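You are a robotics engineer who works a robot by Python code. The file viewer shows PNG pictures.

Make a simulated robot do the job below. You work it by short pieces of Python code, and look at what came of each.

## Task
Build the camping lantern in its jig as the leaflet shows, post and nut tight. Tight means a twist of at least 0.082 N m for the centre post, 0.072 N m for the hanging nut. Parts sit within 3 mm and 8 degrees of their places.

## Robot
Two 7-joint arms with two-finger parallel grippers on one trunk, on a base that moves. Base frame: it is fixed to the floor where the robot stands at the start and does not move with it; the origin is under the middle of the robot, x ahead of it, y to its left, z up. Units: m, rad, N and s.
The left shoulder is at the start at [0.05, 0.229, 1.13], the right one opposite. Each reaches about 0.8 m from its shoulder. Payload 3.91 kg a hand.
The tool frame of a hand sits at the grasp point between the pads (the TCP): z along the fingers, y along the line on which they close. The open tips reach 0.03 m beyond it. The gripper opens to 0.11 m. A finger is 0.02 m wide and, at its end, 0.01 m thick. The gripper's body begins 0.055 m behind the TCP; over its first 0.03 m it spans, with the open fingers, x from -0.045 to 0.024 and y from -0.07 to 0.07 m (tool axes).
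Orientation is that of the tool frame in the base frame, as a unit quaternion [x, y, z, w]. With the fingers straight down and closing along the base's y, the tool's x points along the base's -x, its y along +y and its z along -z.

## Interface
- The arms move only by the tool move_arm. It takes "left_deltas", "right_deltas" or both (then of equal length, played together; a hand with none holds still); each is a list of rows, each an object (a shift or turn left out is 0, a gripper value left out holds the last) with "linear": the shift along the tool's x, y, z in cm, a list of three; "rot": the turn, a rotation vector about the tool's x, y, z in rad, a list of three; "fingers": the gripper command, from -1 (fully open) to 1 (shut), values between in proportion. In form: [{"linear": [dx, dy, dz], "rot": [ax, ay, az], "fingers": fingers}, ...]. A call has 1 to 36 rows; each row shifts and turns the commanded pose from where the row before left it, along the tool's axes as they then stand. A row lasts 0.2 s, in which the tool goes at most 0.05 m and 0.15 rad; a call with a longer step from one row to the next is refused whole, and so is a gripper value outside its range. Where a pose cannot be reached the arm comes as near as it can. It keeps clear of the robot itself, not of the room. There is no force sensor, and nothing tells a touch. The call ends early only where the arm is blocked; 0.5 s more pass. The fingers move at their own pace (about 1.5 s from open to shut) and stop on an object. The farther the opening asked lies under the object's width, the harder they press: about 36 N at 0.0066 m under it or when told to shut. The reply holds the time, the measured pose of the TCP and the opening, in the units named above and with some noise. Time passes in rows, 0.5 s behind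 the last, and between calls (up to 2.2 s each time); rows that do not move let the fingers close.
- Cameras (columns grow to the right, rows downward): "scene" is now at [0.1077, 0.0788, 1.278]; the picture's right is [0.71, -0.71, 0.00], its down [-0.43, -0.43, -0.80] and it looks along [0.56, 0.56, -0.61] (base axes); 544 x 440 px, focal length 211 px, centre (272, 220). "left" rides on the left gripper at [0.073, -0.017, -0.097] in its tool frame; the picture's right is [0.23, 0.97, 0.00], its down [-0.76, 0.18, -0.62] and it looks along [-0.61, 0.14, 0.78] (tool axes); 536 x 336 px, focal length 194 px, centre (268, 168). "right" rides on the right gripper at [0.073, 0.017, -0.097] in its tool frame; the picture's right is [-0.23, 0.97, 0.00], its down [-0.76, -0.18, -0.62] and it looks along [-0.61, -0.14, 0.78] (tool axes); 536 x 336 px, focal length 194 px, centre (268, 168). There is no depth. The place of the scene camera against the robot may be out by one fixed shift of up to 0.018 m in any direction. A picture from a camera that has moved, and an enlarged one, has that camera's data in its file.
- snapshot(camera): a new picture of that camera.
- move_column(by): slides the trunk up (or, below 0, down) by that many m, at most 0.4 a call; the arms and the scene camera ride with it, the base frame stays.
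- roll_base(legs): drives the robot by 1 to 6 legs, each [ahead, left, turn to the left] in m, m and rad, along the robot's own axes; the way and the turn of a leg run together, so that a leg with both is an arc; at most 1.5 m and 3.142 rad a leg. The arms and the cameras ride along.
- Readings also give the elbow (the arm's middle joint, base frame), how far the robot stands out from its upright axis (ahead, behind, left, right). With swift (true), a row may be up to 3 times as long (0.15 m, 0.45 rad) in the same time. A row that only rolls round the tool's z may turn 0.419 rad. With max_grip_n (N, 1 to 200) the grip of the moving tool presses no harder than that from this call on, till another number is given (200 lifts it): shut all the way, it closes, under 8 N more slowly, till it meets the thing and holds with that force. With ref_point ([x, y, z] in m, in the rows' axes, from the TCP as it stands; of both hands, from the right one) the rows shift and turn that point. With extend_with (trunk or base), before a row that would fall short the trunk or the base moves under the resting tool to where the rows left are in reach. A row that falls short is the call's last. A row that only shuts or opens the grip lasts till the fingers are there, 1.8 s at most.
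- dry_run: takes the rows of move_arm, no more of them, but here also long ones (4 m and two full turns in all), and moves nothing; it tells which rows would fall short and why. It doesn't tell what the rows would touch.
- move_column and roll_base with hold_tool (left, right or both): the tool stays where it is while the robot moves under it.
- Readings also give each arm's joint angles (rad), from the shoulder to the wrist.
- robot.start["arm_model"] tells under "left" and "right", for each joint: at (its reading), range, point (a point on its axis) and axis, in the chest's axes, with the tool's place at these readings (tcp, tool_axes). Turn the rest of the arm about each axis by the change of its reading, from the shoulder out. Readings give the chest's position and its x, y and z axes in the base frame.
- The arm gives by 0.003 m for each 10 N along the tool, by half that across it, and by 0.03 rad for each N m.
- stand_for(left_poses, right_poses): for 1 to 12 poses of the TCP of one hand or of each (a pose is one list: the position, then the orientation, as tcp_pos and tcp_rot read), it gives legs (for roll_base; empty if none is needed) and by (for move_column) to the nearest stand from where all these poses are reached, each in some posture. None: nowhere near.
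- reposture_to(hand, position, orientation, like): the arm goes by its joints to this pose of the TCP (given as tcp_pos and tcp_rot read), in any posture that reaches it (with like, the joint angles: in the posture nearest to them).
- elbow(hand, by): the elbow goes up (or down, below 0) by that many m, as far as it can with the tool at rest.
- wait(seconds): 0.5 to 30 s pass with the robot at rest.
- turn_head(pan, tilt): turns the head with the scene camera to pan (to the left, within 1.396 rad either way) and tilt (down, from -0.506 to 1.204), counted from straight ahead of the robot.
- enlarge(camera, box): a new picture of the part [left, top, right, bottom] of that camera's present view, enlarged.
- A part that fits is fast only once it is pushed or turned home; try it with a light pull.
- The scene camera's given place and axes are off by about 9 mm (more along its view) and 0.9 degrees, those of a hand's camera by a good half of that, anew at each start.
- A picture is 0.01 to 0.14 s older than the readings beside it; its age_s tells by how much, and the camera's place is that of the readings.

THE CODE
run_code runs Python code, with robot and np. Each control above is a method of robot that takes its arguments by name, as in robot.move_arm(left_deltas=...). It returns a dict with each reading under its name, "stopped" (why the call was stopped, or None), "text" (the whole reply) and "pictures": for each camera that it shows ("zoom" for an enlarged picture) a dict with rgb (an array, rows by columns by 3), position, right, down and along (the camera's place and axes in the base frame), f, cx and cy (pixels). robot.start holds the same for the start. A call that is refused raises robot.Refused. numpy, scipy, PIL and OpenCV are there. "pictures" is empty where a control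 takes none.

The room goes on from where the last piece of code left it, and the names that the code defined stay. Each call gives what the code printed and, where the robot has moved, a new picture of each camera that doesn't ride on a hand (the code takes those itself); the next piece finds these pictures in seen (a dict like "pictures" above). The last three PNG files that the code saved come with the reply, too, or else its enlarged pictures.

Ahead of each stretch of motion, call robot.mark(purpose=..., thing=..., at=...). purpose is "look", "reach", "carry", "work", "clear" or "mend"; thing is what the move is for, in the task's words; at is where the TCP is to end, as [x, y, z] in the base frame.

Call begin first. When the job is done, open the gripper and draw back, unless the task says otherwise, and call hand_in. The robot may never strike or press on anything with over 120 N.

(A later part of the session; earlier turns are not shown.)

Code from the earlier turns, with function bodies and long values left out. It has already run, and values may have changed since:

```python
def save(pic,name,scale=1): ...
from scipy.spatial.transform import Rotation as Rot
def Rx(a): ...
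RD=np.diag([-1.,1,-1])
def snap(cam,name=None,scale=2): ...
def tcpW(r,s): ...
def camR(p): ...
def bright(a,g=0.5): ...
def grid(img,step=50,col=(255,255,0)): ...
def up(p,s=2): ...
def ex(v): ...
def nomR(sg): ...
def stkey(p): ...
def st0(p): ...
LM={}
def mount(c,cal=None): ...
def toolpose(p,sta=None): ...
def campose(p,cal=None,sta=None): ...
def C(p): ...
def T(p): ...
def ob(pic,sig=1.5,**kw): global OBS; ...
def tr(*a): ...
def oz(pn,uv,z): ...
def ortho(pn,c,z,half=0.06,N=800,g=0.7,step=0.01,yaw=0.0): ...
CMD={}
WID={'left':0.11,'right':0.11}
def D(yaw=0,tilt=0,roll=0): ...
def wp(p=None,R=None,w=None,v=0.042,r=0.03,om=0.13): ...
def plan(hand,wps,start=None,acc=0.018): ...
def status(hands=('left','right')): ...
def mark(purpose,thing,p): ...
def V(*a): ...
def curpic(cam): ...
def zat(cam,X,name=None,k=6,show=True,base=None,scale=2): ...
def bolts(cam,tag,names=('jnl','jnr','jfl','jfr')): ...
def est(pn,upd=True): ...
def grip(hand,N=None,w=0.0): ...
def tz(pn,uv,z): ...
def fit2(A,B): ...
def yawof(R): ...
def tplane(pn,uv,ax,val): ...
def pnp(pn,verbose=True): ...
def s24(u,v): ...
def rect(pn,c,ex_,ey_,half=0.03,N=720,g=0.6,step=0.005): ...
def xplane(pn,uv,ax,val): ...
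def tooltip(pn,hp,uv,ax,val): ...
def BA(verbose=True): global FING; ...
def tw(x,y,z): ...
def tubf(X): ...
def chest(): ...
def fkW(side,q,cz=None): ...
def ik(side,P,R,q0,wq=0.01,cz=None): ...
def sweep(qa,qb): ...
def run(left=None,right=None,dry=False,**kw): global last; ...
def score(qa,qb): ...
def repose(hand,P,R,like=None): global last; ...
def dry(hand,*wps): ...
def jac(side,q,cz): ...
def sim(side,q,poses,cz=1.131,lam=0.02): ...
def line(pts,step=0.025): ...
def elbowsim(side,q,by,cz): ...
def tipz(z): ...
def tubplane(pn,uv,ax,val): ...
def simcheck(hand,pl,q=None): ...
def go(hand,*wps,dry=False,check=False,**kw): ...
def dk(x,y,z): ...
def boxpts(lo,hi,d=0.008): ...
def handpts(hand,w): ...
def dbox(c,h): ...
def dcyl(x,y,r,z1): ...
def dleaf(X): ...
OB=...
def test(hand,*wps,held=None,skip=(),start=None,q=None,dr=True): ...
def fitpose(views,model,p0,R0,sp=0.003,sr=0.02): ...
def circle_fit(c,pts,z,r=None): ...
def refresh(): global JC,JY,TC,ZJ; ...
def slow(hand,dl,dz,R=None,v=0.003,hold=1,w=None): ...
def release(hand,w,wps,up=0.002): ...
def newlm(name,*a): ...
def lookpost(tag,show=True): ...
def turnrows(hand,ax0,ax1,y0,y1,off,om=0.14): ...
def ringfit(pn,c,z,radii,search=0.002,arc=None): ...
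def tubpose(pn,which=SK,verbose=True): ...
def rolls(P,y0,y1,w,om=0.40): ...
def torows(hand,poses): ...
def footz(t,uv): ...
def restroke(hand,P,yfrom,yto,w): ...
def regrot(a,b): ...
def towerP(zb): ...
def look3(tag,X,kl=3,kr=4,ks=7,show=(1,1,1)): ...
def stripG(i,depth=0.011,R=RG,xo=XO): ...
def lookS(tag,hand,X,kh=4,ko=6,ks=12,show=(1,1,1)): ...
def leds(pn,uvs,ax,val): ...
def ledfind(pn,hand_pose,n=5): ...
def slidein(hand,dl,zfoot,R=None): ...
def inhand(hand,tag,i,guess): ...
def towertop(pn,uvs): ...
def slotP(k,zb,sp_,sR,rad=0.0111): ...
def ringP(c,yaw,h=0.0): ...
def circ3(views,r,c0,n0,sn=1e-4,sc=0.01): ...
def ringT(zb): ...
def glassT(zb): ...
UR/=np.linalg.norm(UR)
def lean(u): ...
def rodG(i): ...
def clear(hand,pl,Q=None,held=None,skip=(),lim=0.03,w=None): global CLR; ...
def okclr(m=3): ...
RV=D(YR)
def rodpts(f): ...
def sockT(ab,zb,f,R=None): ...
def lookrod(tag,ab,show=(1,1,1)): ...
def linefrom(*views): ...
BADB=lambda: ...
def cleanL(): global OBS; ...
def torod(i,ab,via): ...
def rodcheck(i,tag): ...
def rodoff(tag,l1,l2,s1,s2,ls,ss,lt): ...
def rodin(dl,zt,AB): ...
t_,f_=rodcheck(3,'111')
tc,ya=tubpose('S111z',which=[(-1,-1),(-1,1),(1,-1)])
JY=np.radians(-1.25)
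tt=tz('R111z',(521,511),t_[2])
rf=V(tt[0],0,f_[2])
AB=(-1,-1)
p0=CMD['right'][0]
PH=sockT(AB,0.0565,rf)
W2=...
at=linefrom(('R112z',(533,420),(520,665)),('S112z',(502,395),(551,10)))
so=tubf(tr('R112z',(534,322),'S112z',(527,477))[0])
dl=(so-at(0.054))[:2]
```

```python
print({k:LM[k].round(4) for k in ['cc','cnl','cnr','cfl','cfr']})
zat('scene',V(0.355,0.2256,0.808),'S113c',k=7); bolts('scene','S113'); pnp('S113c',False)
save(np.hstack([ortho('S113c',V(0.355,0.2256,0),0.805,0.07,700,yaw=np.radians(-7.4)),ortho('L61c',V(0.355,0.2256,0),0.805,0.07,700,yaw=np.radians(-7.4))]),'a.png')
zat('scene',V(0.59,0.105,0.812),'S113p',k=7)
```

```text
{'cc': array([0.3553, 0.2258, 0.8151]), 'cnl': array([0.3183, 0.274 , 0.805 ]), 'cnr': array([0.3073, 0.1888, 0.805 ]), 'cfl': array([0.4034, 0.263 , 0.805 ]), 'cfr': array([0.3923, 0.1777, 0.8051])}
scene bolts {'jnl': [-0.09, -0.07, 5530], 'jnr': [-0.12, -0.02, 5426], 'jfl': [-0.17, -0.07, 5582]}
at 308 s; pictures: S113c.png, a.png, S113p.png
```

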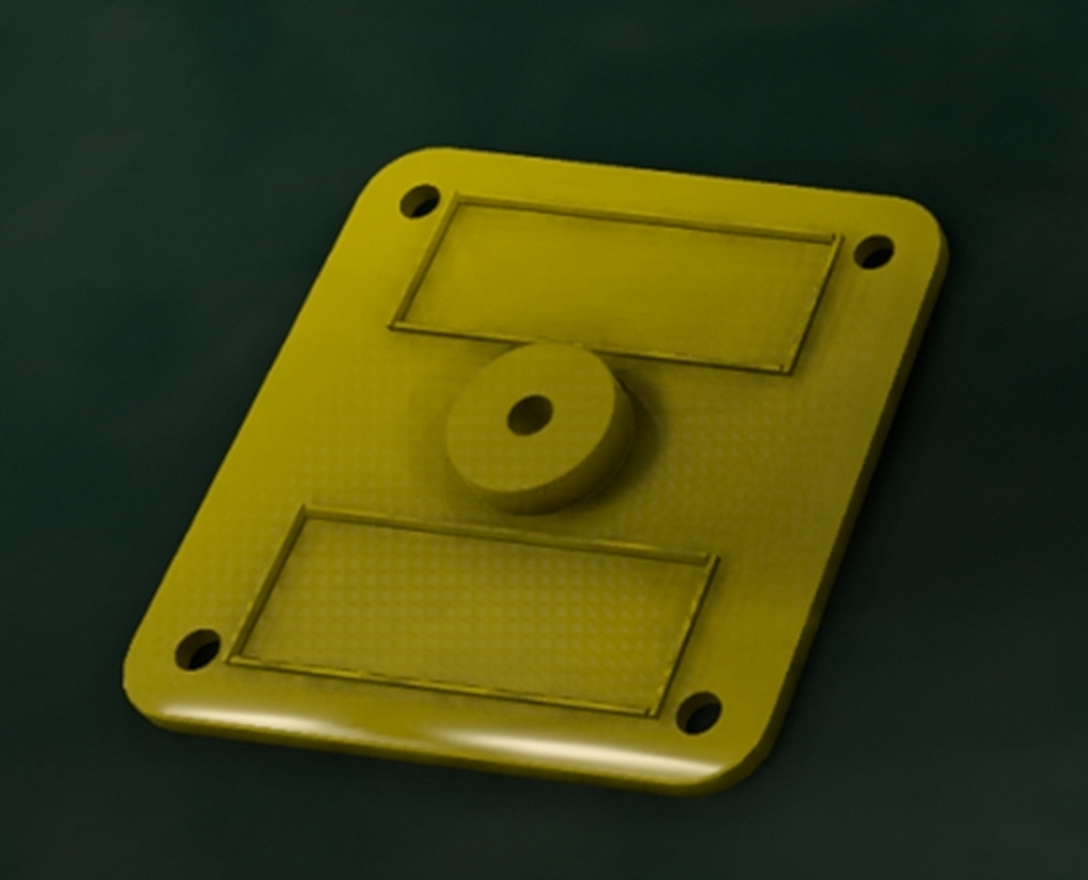

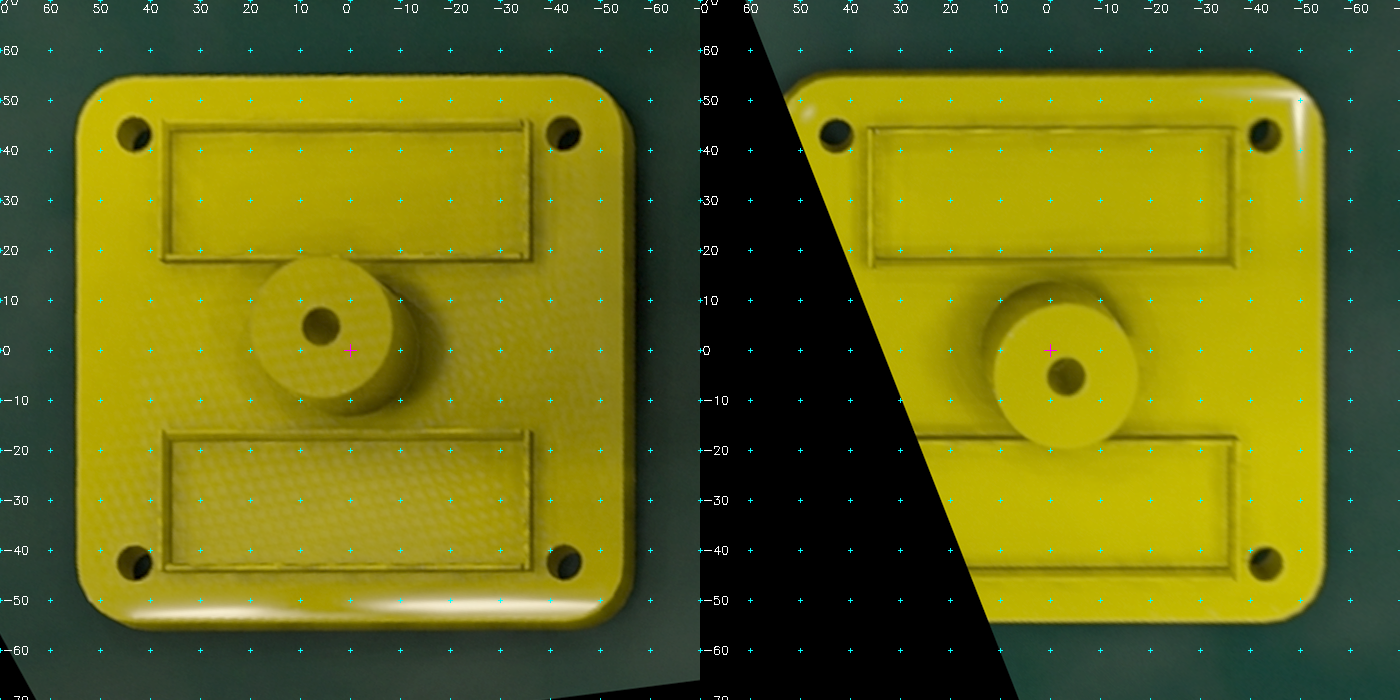

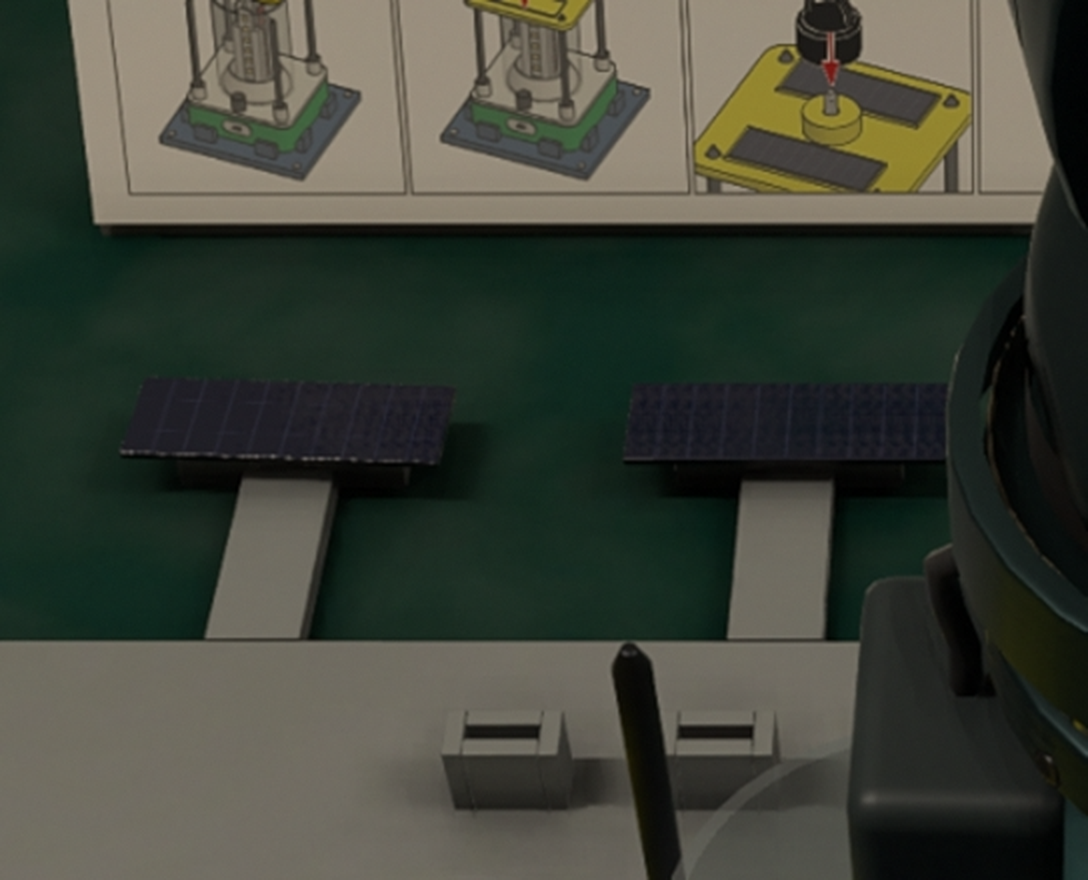

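```python
import inspect
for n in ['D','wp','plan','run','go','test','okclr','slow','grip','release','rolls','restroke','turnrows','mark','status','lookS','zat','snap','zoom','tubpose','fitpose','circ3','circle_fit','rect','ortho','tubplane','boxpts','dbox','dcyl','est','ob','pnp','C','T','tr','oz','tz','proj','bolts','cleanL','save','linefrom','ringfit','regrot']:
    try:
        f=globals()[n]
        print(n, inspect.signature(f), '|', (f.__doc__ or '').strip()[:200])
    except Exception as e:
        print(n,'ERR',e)
print(CMD, WID)
print({k:(v if np.size(v)<10 else np.shape(v)) for k,v in OB.items()})
```

```text
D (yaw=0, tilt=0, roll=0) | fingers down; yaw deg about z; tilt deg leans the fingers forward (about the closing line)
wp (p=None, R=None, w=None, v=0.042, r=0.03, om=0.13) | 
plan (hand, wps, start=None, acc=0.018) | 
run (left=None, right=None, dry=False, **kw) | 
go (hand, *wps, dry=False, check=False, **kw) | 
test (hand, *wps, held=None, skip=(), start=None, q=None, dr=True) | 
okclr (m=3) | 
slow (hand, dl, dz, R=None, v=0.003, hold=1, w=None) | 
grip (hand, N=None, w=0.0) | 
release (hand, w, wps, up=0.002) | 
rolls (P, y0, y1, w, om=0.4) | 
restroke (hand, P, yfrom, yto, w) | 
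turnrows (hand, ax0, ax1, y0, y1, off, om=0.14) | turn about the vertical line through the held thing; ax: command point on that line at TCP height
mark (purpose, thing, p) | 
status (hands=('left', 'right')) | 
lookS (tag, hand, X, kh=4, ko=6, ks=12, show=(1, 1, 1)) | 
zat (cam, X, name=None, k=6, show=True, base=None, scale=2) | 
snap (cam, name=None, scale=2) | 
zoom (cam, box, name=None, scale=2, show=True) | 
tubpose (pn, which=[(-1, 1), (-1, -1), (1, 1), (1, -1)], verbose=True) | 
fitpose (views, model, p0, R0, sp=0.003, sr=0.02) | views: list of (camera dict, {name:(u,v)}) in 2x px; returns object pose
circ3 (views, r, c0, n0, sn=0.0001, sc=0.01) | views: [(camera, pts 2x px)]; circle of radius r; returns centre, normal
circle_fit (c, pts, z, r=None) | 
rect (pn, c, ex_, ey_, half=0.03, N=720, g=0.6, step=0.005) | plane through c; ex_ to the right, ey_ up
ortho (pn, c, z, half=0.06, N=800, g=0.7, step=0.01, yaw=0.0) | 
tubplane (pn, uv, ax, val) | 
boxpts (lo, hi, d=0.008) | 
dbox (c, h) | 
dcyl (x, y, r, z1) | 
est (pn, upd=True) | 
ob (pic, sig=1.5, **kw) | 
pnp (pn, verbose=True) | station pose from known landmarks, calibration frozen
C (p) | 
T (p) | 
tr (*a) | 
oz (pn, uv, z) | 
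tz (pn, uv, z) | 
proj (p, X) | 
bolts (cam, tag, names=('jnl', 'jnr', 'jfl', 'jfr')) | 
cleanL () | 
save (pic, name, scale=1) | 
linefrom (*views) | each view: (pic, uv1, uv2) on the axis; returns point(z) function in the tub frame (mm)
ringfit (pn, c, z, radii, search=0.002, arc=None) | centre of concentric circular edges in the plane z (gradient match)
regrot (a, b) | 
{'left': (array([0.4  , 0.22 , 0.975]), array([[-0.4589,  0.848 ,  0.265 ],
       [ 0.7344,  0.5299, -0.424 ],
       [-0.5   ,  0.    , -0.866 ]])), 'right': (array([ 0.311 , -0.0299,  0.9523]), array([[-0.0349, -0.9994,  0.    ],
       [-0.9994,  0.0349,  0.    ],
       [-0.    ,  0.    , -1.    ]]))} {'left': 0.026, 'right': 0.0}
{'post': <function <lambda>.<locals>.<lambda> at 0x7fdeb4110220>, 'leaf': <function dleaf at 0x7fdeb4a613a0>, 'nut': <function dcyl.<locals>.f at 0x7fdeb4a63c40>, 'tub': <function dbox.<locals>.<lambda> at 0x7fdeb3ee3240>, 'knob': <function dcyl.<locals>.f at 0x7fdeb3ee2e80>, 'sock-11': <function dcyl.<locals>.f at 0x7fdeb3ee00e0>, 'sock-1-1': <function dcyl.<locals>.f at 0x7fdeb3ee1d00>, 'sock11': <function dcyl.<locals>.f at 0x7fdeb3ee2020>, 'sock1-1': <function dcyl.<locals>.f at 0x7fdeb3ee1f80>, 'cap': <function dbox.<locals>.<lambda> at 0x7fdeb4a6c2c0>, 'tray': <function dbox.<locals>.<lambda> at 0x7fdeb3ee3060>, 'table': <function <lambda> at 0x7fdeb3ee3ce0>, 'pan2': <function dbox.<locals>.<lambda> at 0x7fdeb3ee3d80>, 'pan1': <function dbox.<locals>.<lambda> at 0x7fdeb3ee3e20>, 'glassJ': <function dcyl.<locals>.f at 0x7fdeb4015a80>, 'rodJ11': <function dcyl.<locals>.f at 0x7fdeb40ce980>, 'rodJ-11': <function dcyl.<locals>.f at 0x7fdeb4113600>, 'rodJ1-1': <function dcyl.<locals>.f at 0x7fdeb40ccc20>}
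at 308 s; pictures: none, as the robot has not moved
```

View /workdir/runs/start0/leaf1.png

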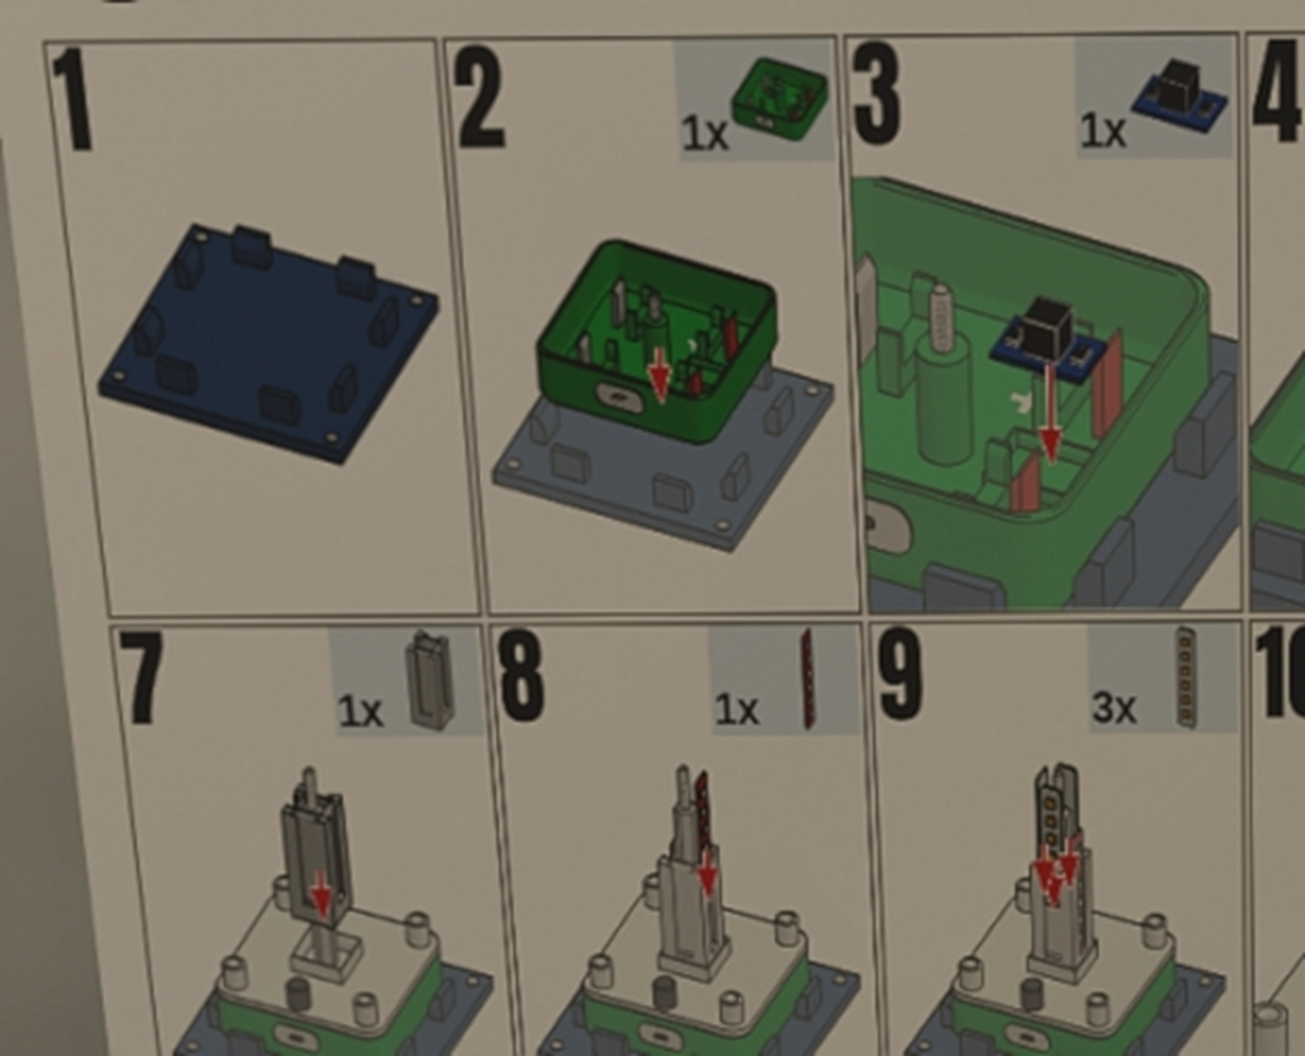

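View /workdir/runs/start0/leaf2.png

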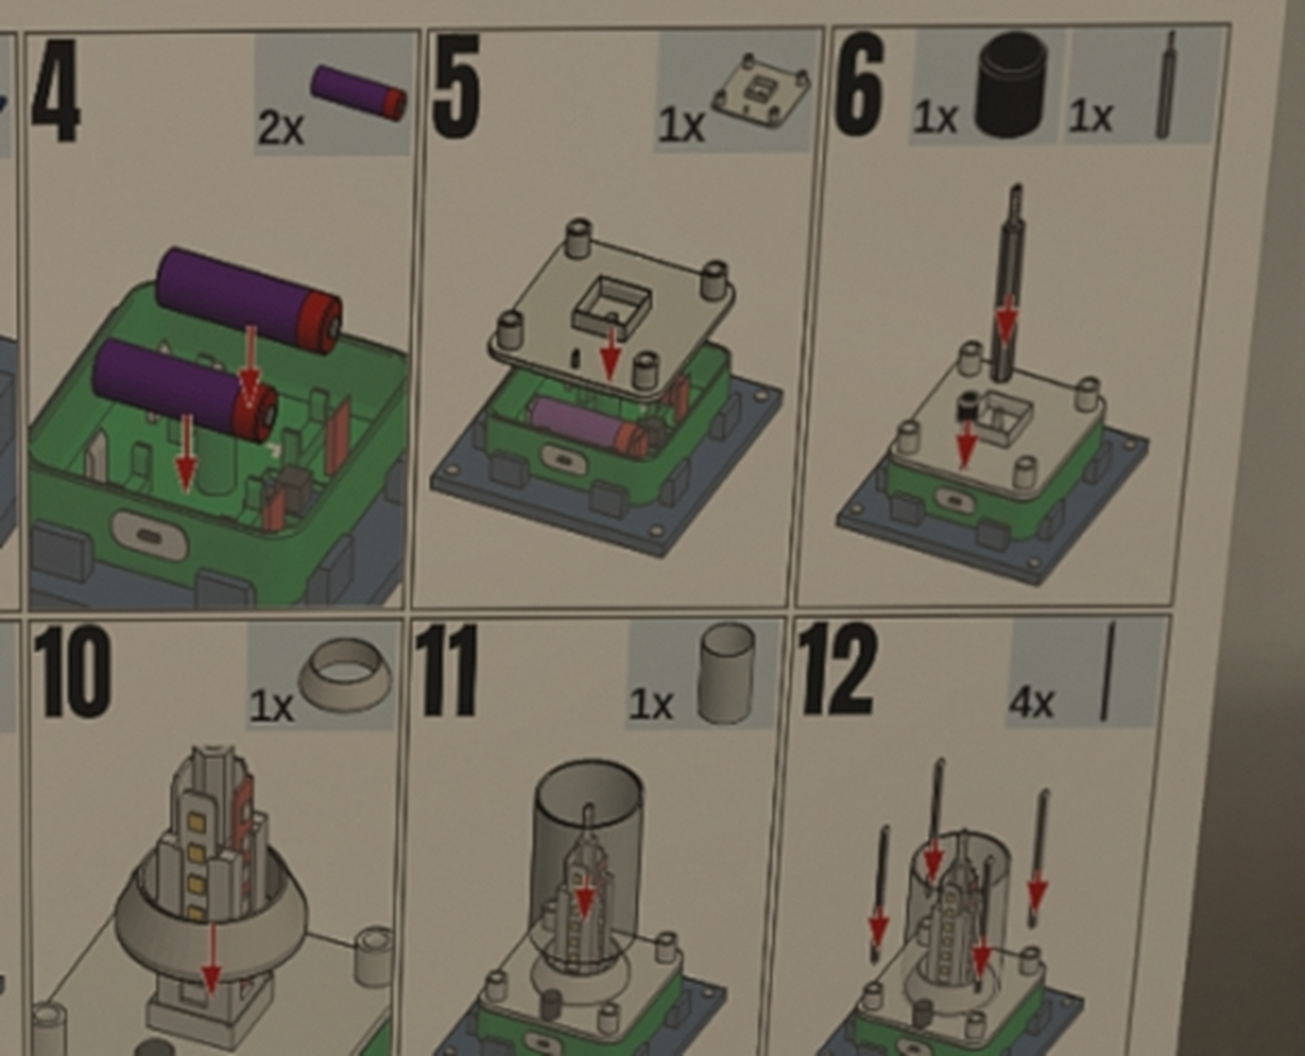

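View /workdir/runs/start0/leaf3.png

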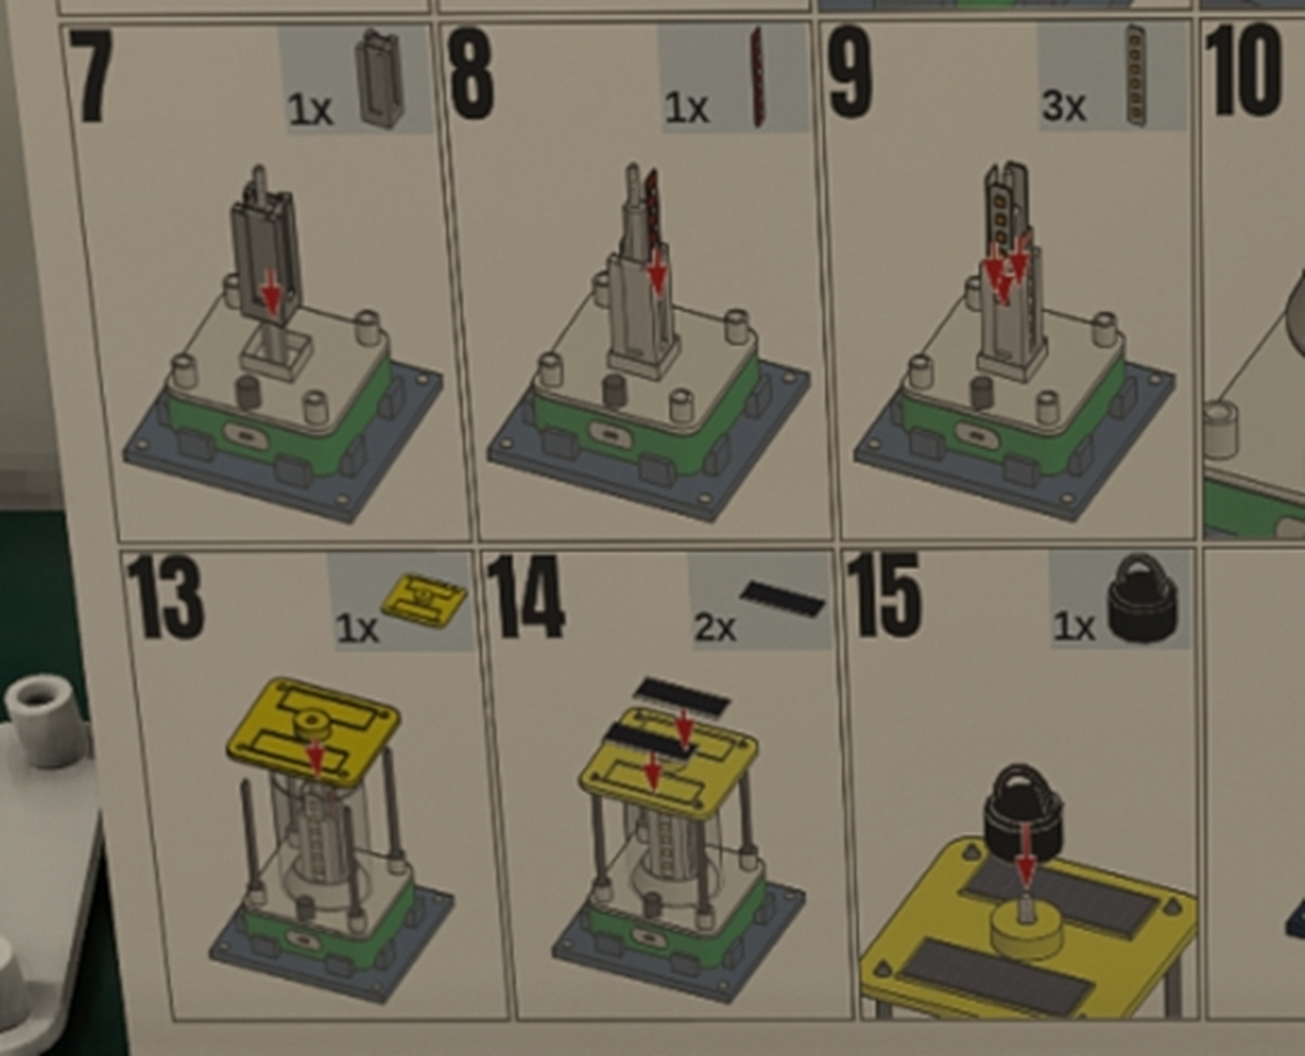

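View /workdir/runs/start0/leaf4.png

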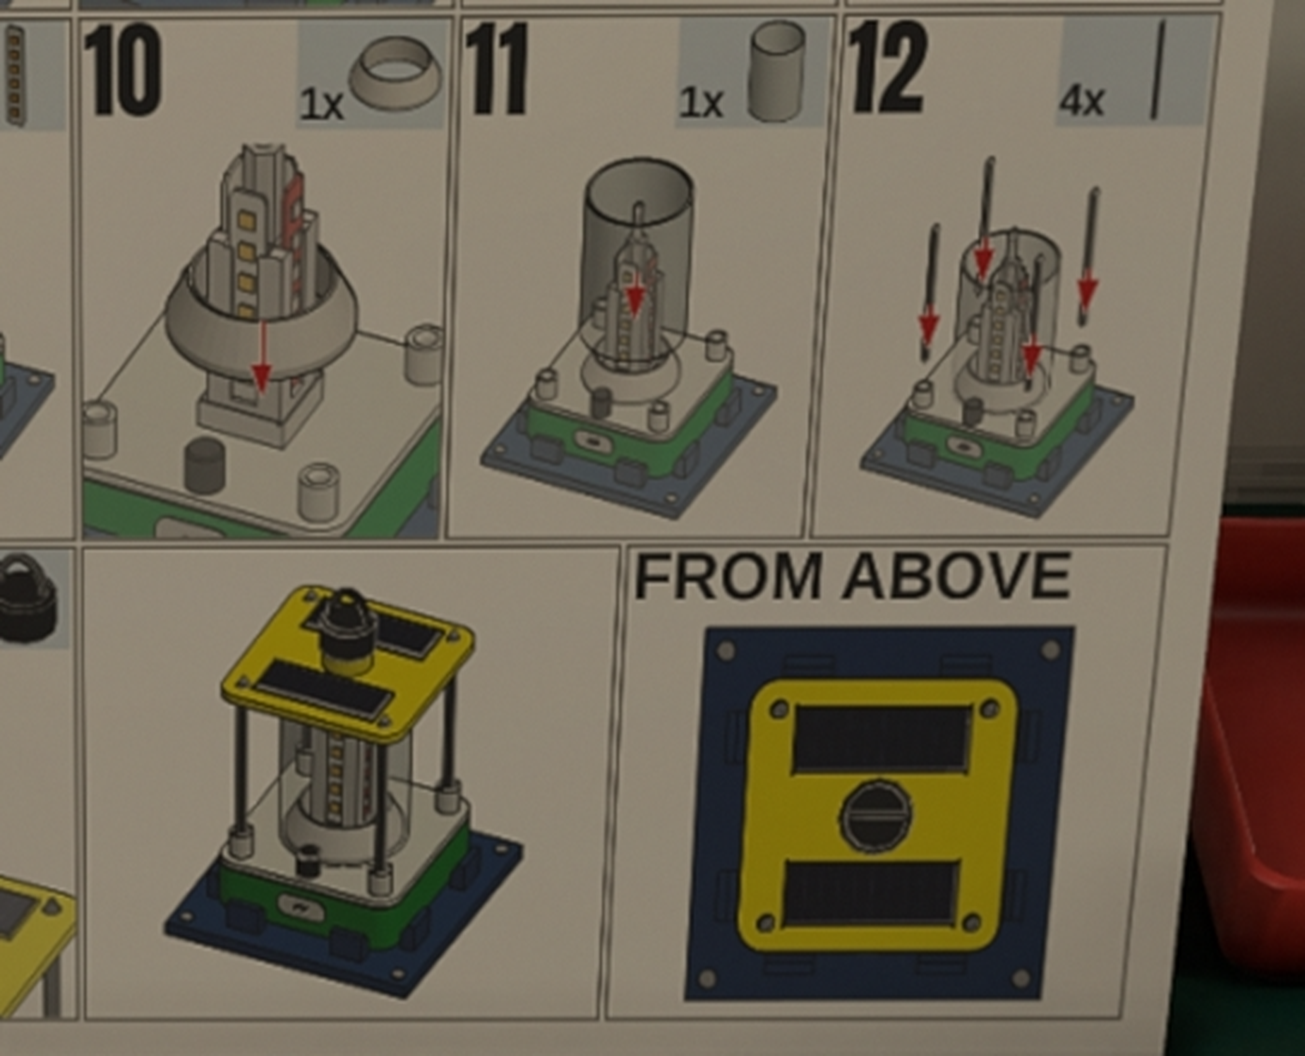

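```python
snap('scene','S200')
zat('scene',V(0.3553,0.2258,0.81),'S200cap',k=6)
```

```text
at 308 s; pictures: S200.png, S200cap.png
```

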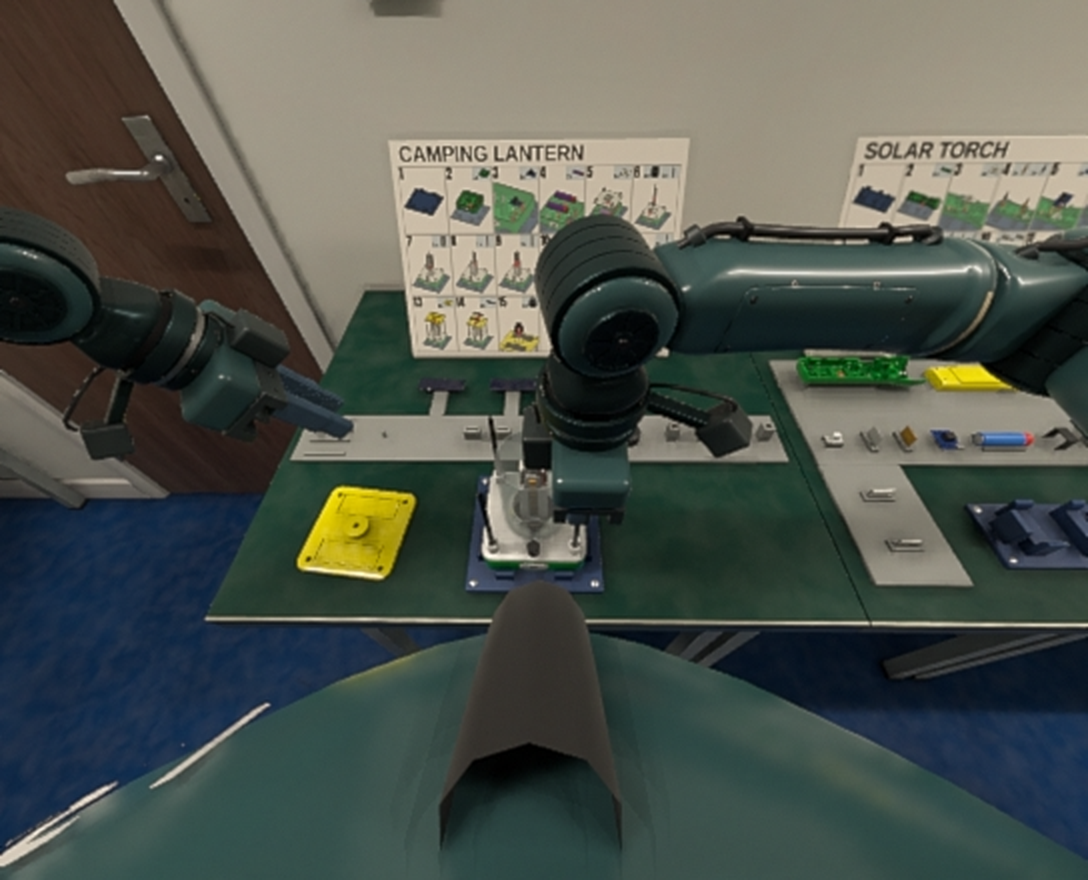

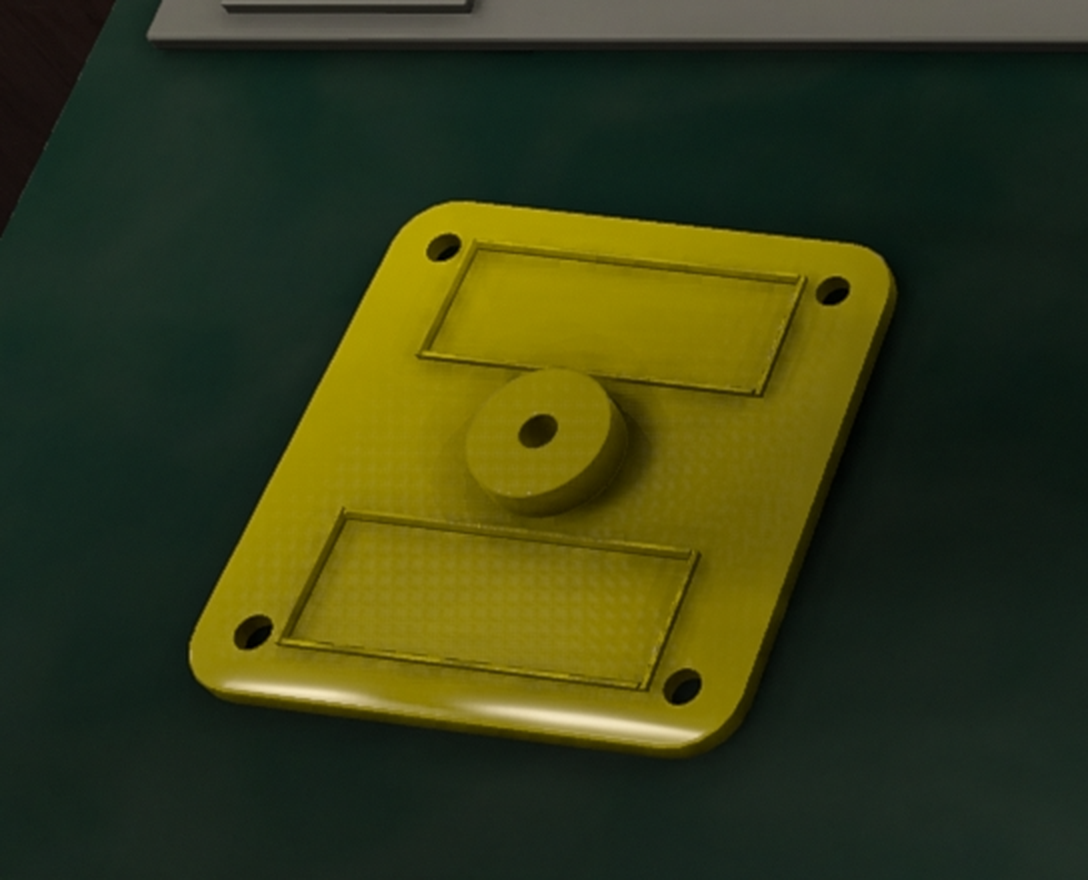

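```python
print({k:LM[k].round(4) for k in LM if k[0] in 'cp'})
status()
```

```text
{'cc': array([0.3553, 0.2258, 0.8151]), 'cfl': array([0.4034, 0.263 , 0.805 ]), 'cfr': array([0.3923, 0.1777, 0.8051]), 'cnl': array([0.3183, 0.274 , 0.805 ]), 'cnr': array([0.3073, 0.1888, 0.805 ]), 'plusn': array([ 0.3199, -0.18  ,  0.8048]), 'plus2': array([ 0.3242, -0.2381,  0.8048]), 'plus5': array([0.3274, 0.0042, 0.8316]), 'plus6': array([0.3298, 0.0016, 0.8123]), 'p1fl': array([0.6048, 0.0867, 0.8134]), 'p1fr': array([0.6037, 0.0171, 0.8134]), 'p1nl': array([0.5811, 0.0866, 0.8134]), 'p1nr': array([0.5806, 0.0169, 0.8134]), 'plus7': array([0.3296, 0.0016, 0.8128]), 'plusf7': array([0.3815, 0.0012, 0.8128]), 'ptip': array([0.4969, 0.2269, 0.9351])}
left t 307.7 P [0.3989 0.219  0.973 ] err mm [-1.1 -1.  -2. ] rot err [ 0.002  -0.0041 -0.    ] w 0.0264 q [1.175, 1.286, -1.148, 2.222, 1.56, -1.148, -0.112] elbow [0.15  0.522 1.108] chest z 1.1426
right t 307.7 P [ 0.3117 -0.0284  0.9551] err mm [0.8 1.5 2.8] rot err [0.     0.     0.0067] w 0.0053 q [1.452, 0.384, -1.456, 2.135, 1.517, -1.689, 0.201] elbow [ 0.344 -0.327  1.109] chest z 1.1426
at 308 s; pictures: none, as the robot has not moved
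```

```python
p=tw(-0.043,-0.043,0)
OB['rodJ-1-1']=dcyl(p[0],p[1],0.0026,ZJ+0.1475)
PARKR2=V(0.42,-0.19,1.0); RPK2=D(60,32)
CAPY=np.degrees(np.arctan2(*(LM['cfl']+LM['cfr']-LM['cnl']-LM['cnr'])[[1,0]]));print(CAPY)
CAPC=(LM['cfl']+LM['cfr']+LM['cnl']+LM['cnr'])/4;print(CAPC)
w0=dict(WID)
P0=CMD['right'][0]
plR=release('right',0.014,[wp(P0+V(0,0,0.062),v=0.03,r=0.02),wp(V(0.36,-0.13,1.02),D(75,12),w=0.03,r=0.04),wp(PARKR2,RPK2,w=0.04)],up=0.003)
WID.update(w0)
qe,e,Q=simcheck('right',plR); 
WID['right']=0.014; clear('right',plR,Q); WID.update(w0)
HC=V(CAPC[0],CAPC[1],0.8368+0.018)
plL=plan('left',[wp(V(CAPC[0]+0.005,CAPC[1],0.905),D(CAPY-6,3),w=0.044,r=0.03),wp(HC,D(CAPY),w=0.044,v=0.03)])
qe,e,Q=simcheck('left',plL); clear('left',plL,Q)
print(len(plR),len(plL))
run(left=plL,right=plR,dry=True)
```

```text
-7.375713319905798
[0.3553 0.2259 0.805 ]
sim right end [ 1.24  1.17 -1.12  2.16  1.59 -1.2  -0.09] max q2 1.17 margins [1.43 0.78 1.11 0.31 1.2  0.25 2.78] err 0.0 elbow [ 0.18 -0.51  1.11]
clearance mm: {'glassJ/fing': 5.9, 'rodJ-1-1/fing': 4.2}
sim left end [ 1.08  1.04 -1.37  2.17  1.25 -1.53  0.98] max q2 1.28 margins [1.78 1.29 1.2  0.24 1.34 0.43 2.02] err 0.0 elbow [0.21 0.49 1.06]
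clearance mm: {'cap/fing': 9.8, 'table/fing': 23.8}
11 10
11 rows: every row is in reach
at 308 s; pictures: scene
```

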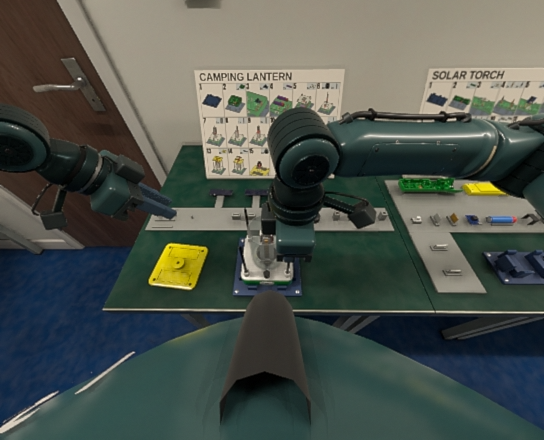

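```python
mark('clear','rod',PARKR2)
run(right=plR)
mark('reach','yellow cap',V(CAPC[0],CAPC[1],0.8368))
run(left=plL)
zat('left',V(CAPC[0],CAPC[1],0.81),'L201z',k=1.5)
zat('right',tw(0,0,0.11),'R201z',k=3); bolts('right','R201'); pnp('R201z')
zat('scene',tw(0,0,0.12),'S201z',k=5); bolts('scene','S201'); pnp('S201z')
```

```text
right t 310.8 P [ 0.4226 -0.1867  0.9974] err mm [ 2.6  3.3 -2.6] rot err [-0.0002 -0.0061  0.0066] w 0.0399 q [1.216, 1.154, -1.103, 2.147, 1.578, -1.208, -0.099] elbow [ 0.184 -0.503  1.1  ] chest z 1.1424
left t 313.3 P [0.3531 0.2264 0.8518] err mm [-2.2  0.5 -3. ] rot err [ 0.0019 -0.0005 -0.0003] w 0.0439 q [1.084, 1.045, -1.349, 2.182, 1.257, -1.541, 0.984] elbow [0.204 0.49  1.059] chest z 1.1357
right bolts {'jfr': [0.46, 0.87, 5149]}
pnp ('right', 313.3) 1 pts [-0.0003 -0.0003 -0.0004 -0.0003  0.0001  0.0001] max res 0.3
scene bolts {'jnl': [-0.12, -0.12, 5397], 'jnr': [-0.2, -0.03, 5411], 'jfl': [-0.19, -0.12, 5512], 'jfr': [-0.26, -0.14, 5484]}
pnp ('scene', 313.3) 4 pts [ 0.0001  0.0001  0.0001  0.     -0.0001  0.0002] max res 0.1
at 313 s; pictures: scene, L201z.png, R201z.png, S201z.png
```

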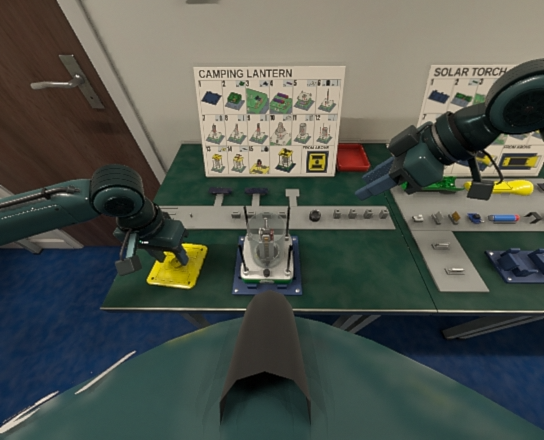

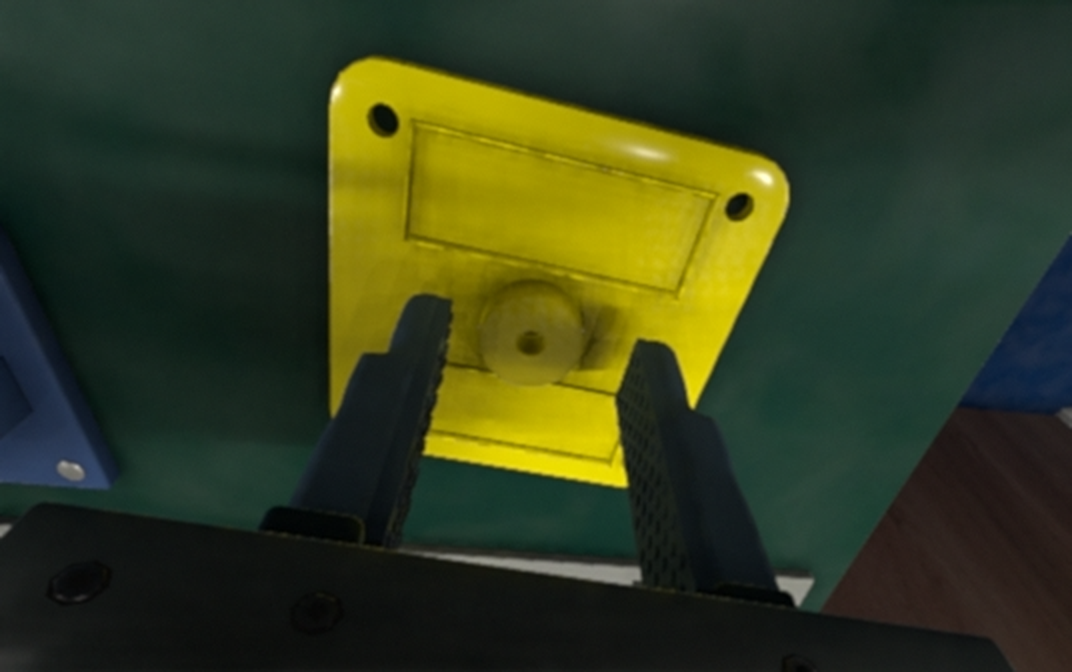

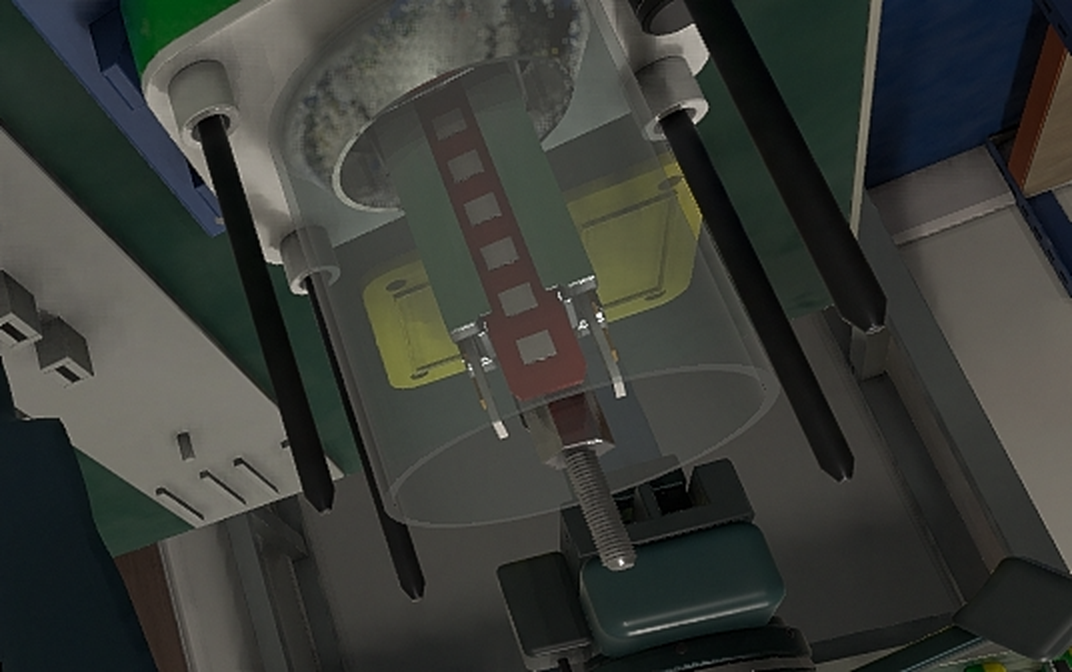

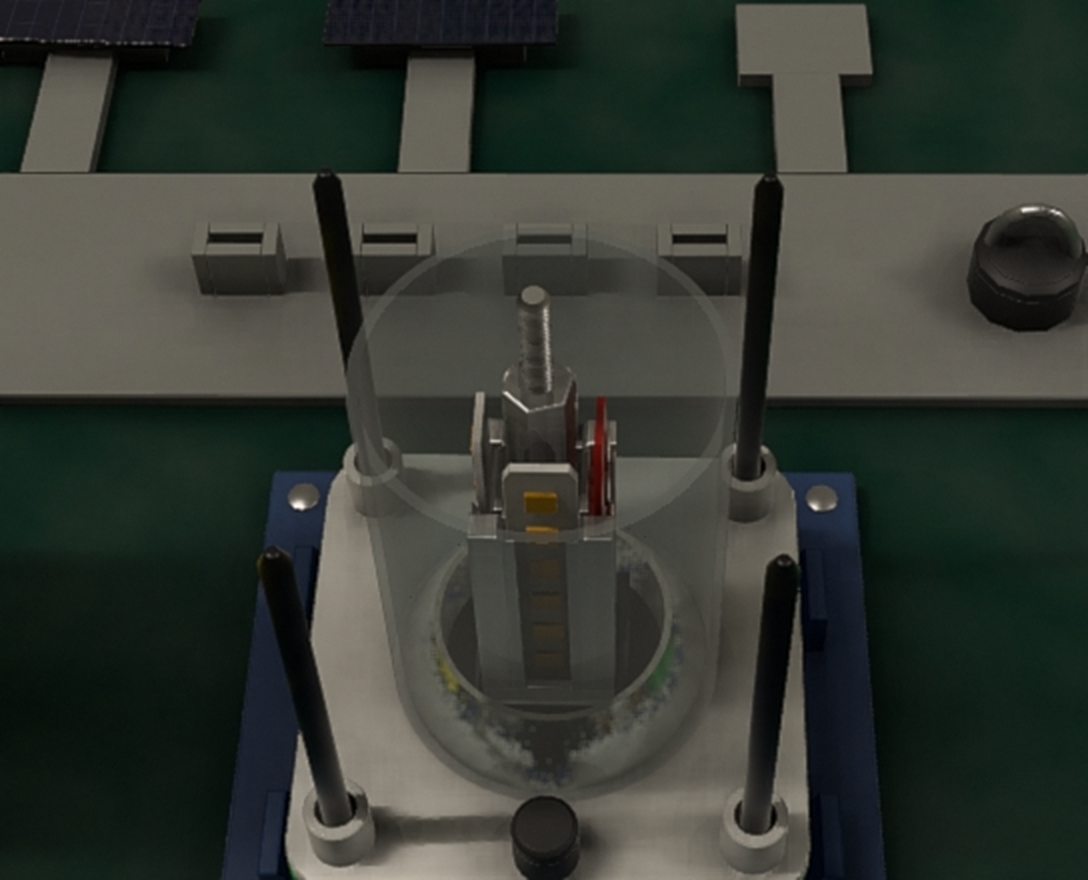

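```python
tips={}
for k,s,r in [('fl',(326,173),(417,598)),('fr',(770,176),(325,512)),('nl',(273,551),(843,479)),('nr',(785,560),(873,329)),('c',(533,295),(621,564))]:
    X,e=tr('S201z',s,'R201z',r); tips[k]=X; print(k,X.round(4),tubf(X),e)
print(tubpose('S201z',[(-1,1),(-1,-1)]))
ob('L201z',2,cnr=(383,120),cnl=(739,207),cc=(531,343)); pnp('L201z'); P,R=est('L201z')
print('boss in tool',(R.T@(LM['cc']-P)*1000).round(2))
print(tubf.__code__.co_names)
```

```text
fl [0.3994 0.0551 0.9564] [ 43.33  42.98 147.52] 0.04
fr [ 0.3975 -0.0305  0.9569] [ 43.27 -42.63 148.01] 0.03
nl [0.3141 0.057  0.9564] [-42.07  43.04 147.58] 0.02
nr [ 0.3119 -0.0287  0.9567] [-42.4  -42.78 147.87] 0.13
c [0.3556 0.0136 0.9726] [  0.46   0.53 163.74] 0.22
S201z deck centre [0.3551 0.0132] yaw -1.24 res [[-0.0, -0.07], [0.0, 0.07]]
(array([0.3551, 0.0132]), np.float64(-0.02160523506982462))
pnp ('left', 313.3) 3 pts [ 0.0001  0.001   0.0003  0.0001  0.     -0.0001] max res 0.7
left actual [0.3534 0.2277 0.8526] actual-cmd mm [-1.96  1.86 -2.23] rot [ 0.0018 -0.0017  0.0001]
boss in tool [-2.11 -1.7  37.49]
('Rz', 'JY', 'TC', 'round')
at 313 s; pictures: none, as the robot has not moved
```

```python
slow('left',(1.6,-1.4),-16.0,v=0.006,hold=0)
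grip('left',20)
zat('left',V(CAPC[0],CAPC[1],0.81),'L202z',k=1.5)
```

```text
left t 314.3 P [0.3539 0.2266 0.8382] err mm [-3.   2.1 -0.6] rot err [ 0.0019 -0.0005 -0.0023] w 0.0439 q [1.054, 1.033, -1.368, 2.161, 1.218, -1.511, 0.979] elbow [0.202 0.484 1.05 ] chest z 1.1357
left t 315.2 P [0.3539 0.2265 0.838 ] err mm [-3.   2.  -0.8] rot err [ 0.0019 -0.0005 -0.0023] w 0.0272 q [1.054, 1.033, -1.368, 2.159, 1.218, -1.511, 0.979] elbow [0.202 0.484 1.05 ] chest z 1.1357
at 315 s; pictures: scene, L202z.png
```

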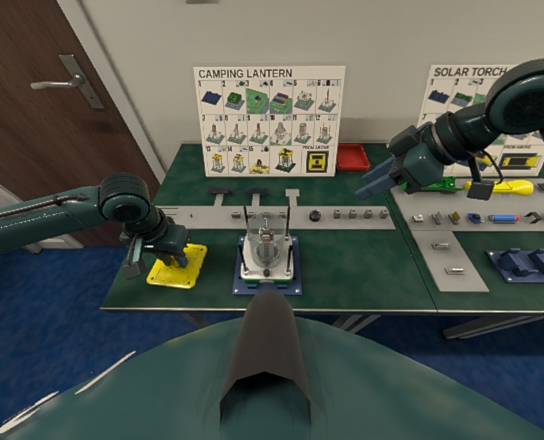

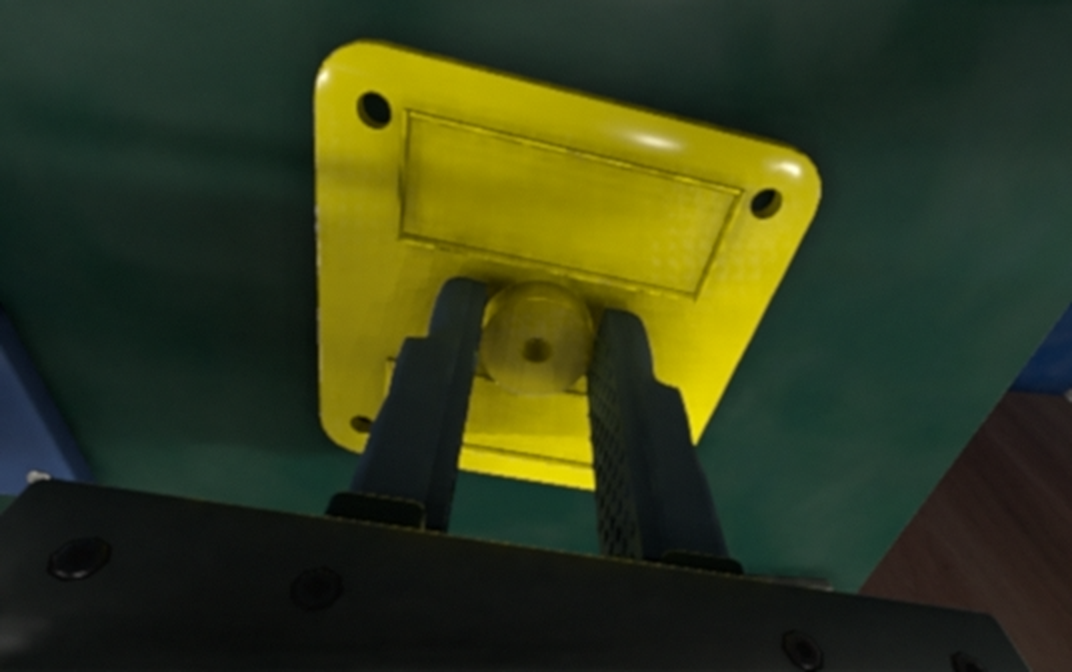

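```python
CAPM={'nr':(-0.043,-0.043,0),'nl':(-0.043,0.043,0),'fr':(0.043,-0.043,0),'fl':(0.043,0.043,0),'c':(0,0,0.0101)}
pc,Rc=fitpose([(T('L202z'),{'nr':(374,109),'nl':(766,203),'c':(537,350),'fr':(363,423)})],CAPM,V(-0.0014,0,0.0325),RD.T,sp=0.002,sr=0.005)
print(pc,Rot.from_matrix(RD@Rc).as_rotvec())
capT=(pc,Rc)
heldcap=pc+np.vstack([boxpts((-0.0545,-0.0545,-0.004),(0.0545,0.0545,0.0),0.005)])@Rc.T
capOB=OB.pop('cap')
GC=tw(0.0005,0.0003,0)
Rg=D(JY if abs(JY)>0.2 else np.degrees(JY)); print(JY)
def capcmd(zorigin,pc=pc,Rg=Rg): return V(GC[0],GC[1],zorigin)-Rg@pc
HP=capcmd(ZJ+0.1755); print(HP)
P0=CMD['left'][0]
WPS=[wp(V(P0[0],P0[1],0.90),r=0.03),wp(V(P0[0],0.185,1.035),D(-4),r=0.05),wp(V(HP[0],HP[1]+0.02,1.032),Rg,r=0.02),wp(HP,Rg,v=0.02)]
test('left',*WPS,held=heldcap,skip=('table',))
```

```text
fit max res 0.4 shift [ 0.05 -0.03 -0.02] rot [ 0.0002  0.0003 -0.0019]
[-0.0013 -0.      0.0325] [-0.0002  0.0003  0.0019]
-0.02181661564992912
[0.3543 0.0135 1.0168]
sim left end [ 1.51  0.3  -1.27  1.93  1.61 -1.85  1.61] max q2 1.04 margins [1.45 0.7  1.22 0.3  1.16 0.1  1.39] err 0.0 elbow [0.35 0.3  1.12]
clearance mm: {'post/held': 6.5, 'post/fing': 17.1, 'rodJ11/held': 23.5, 'rodJ-11/held': 23.5, 'rodJ1-1/held': 23.5, 'rodJ-1-1/held': 24.0}
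11 rows: every row is in reach
at 315 s; pictures: scene
```

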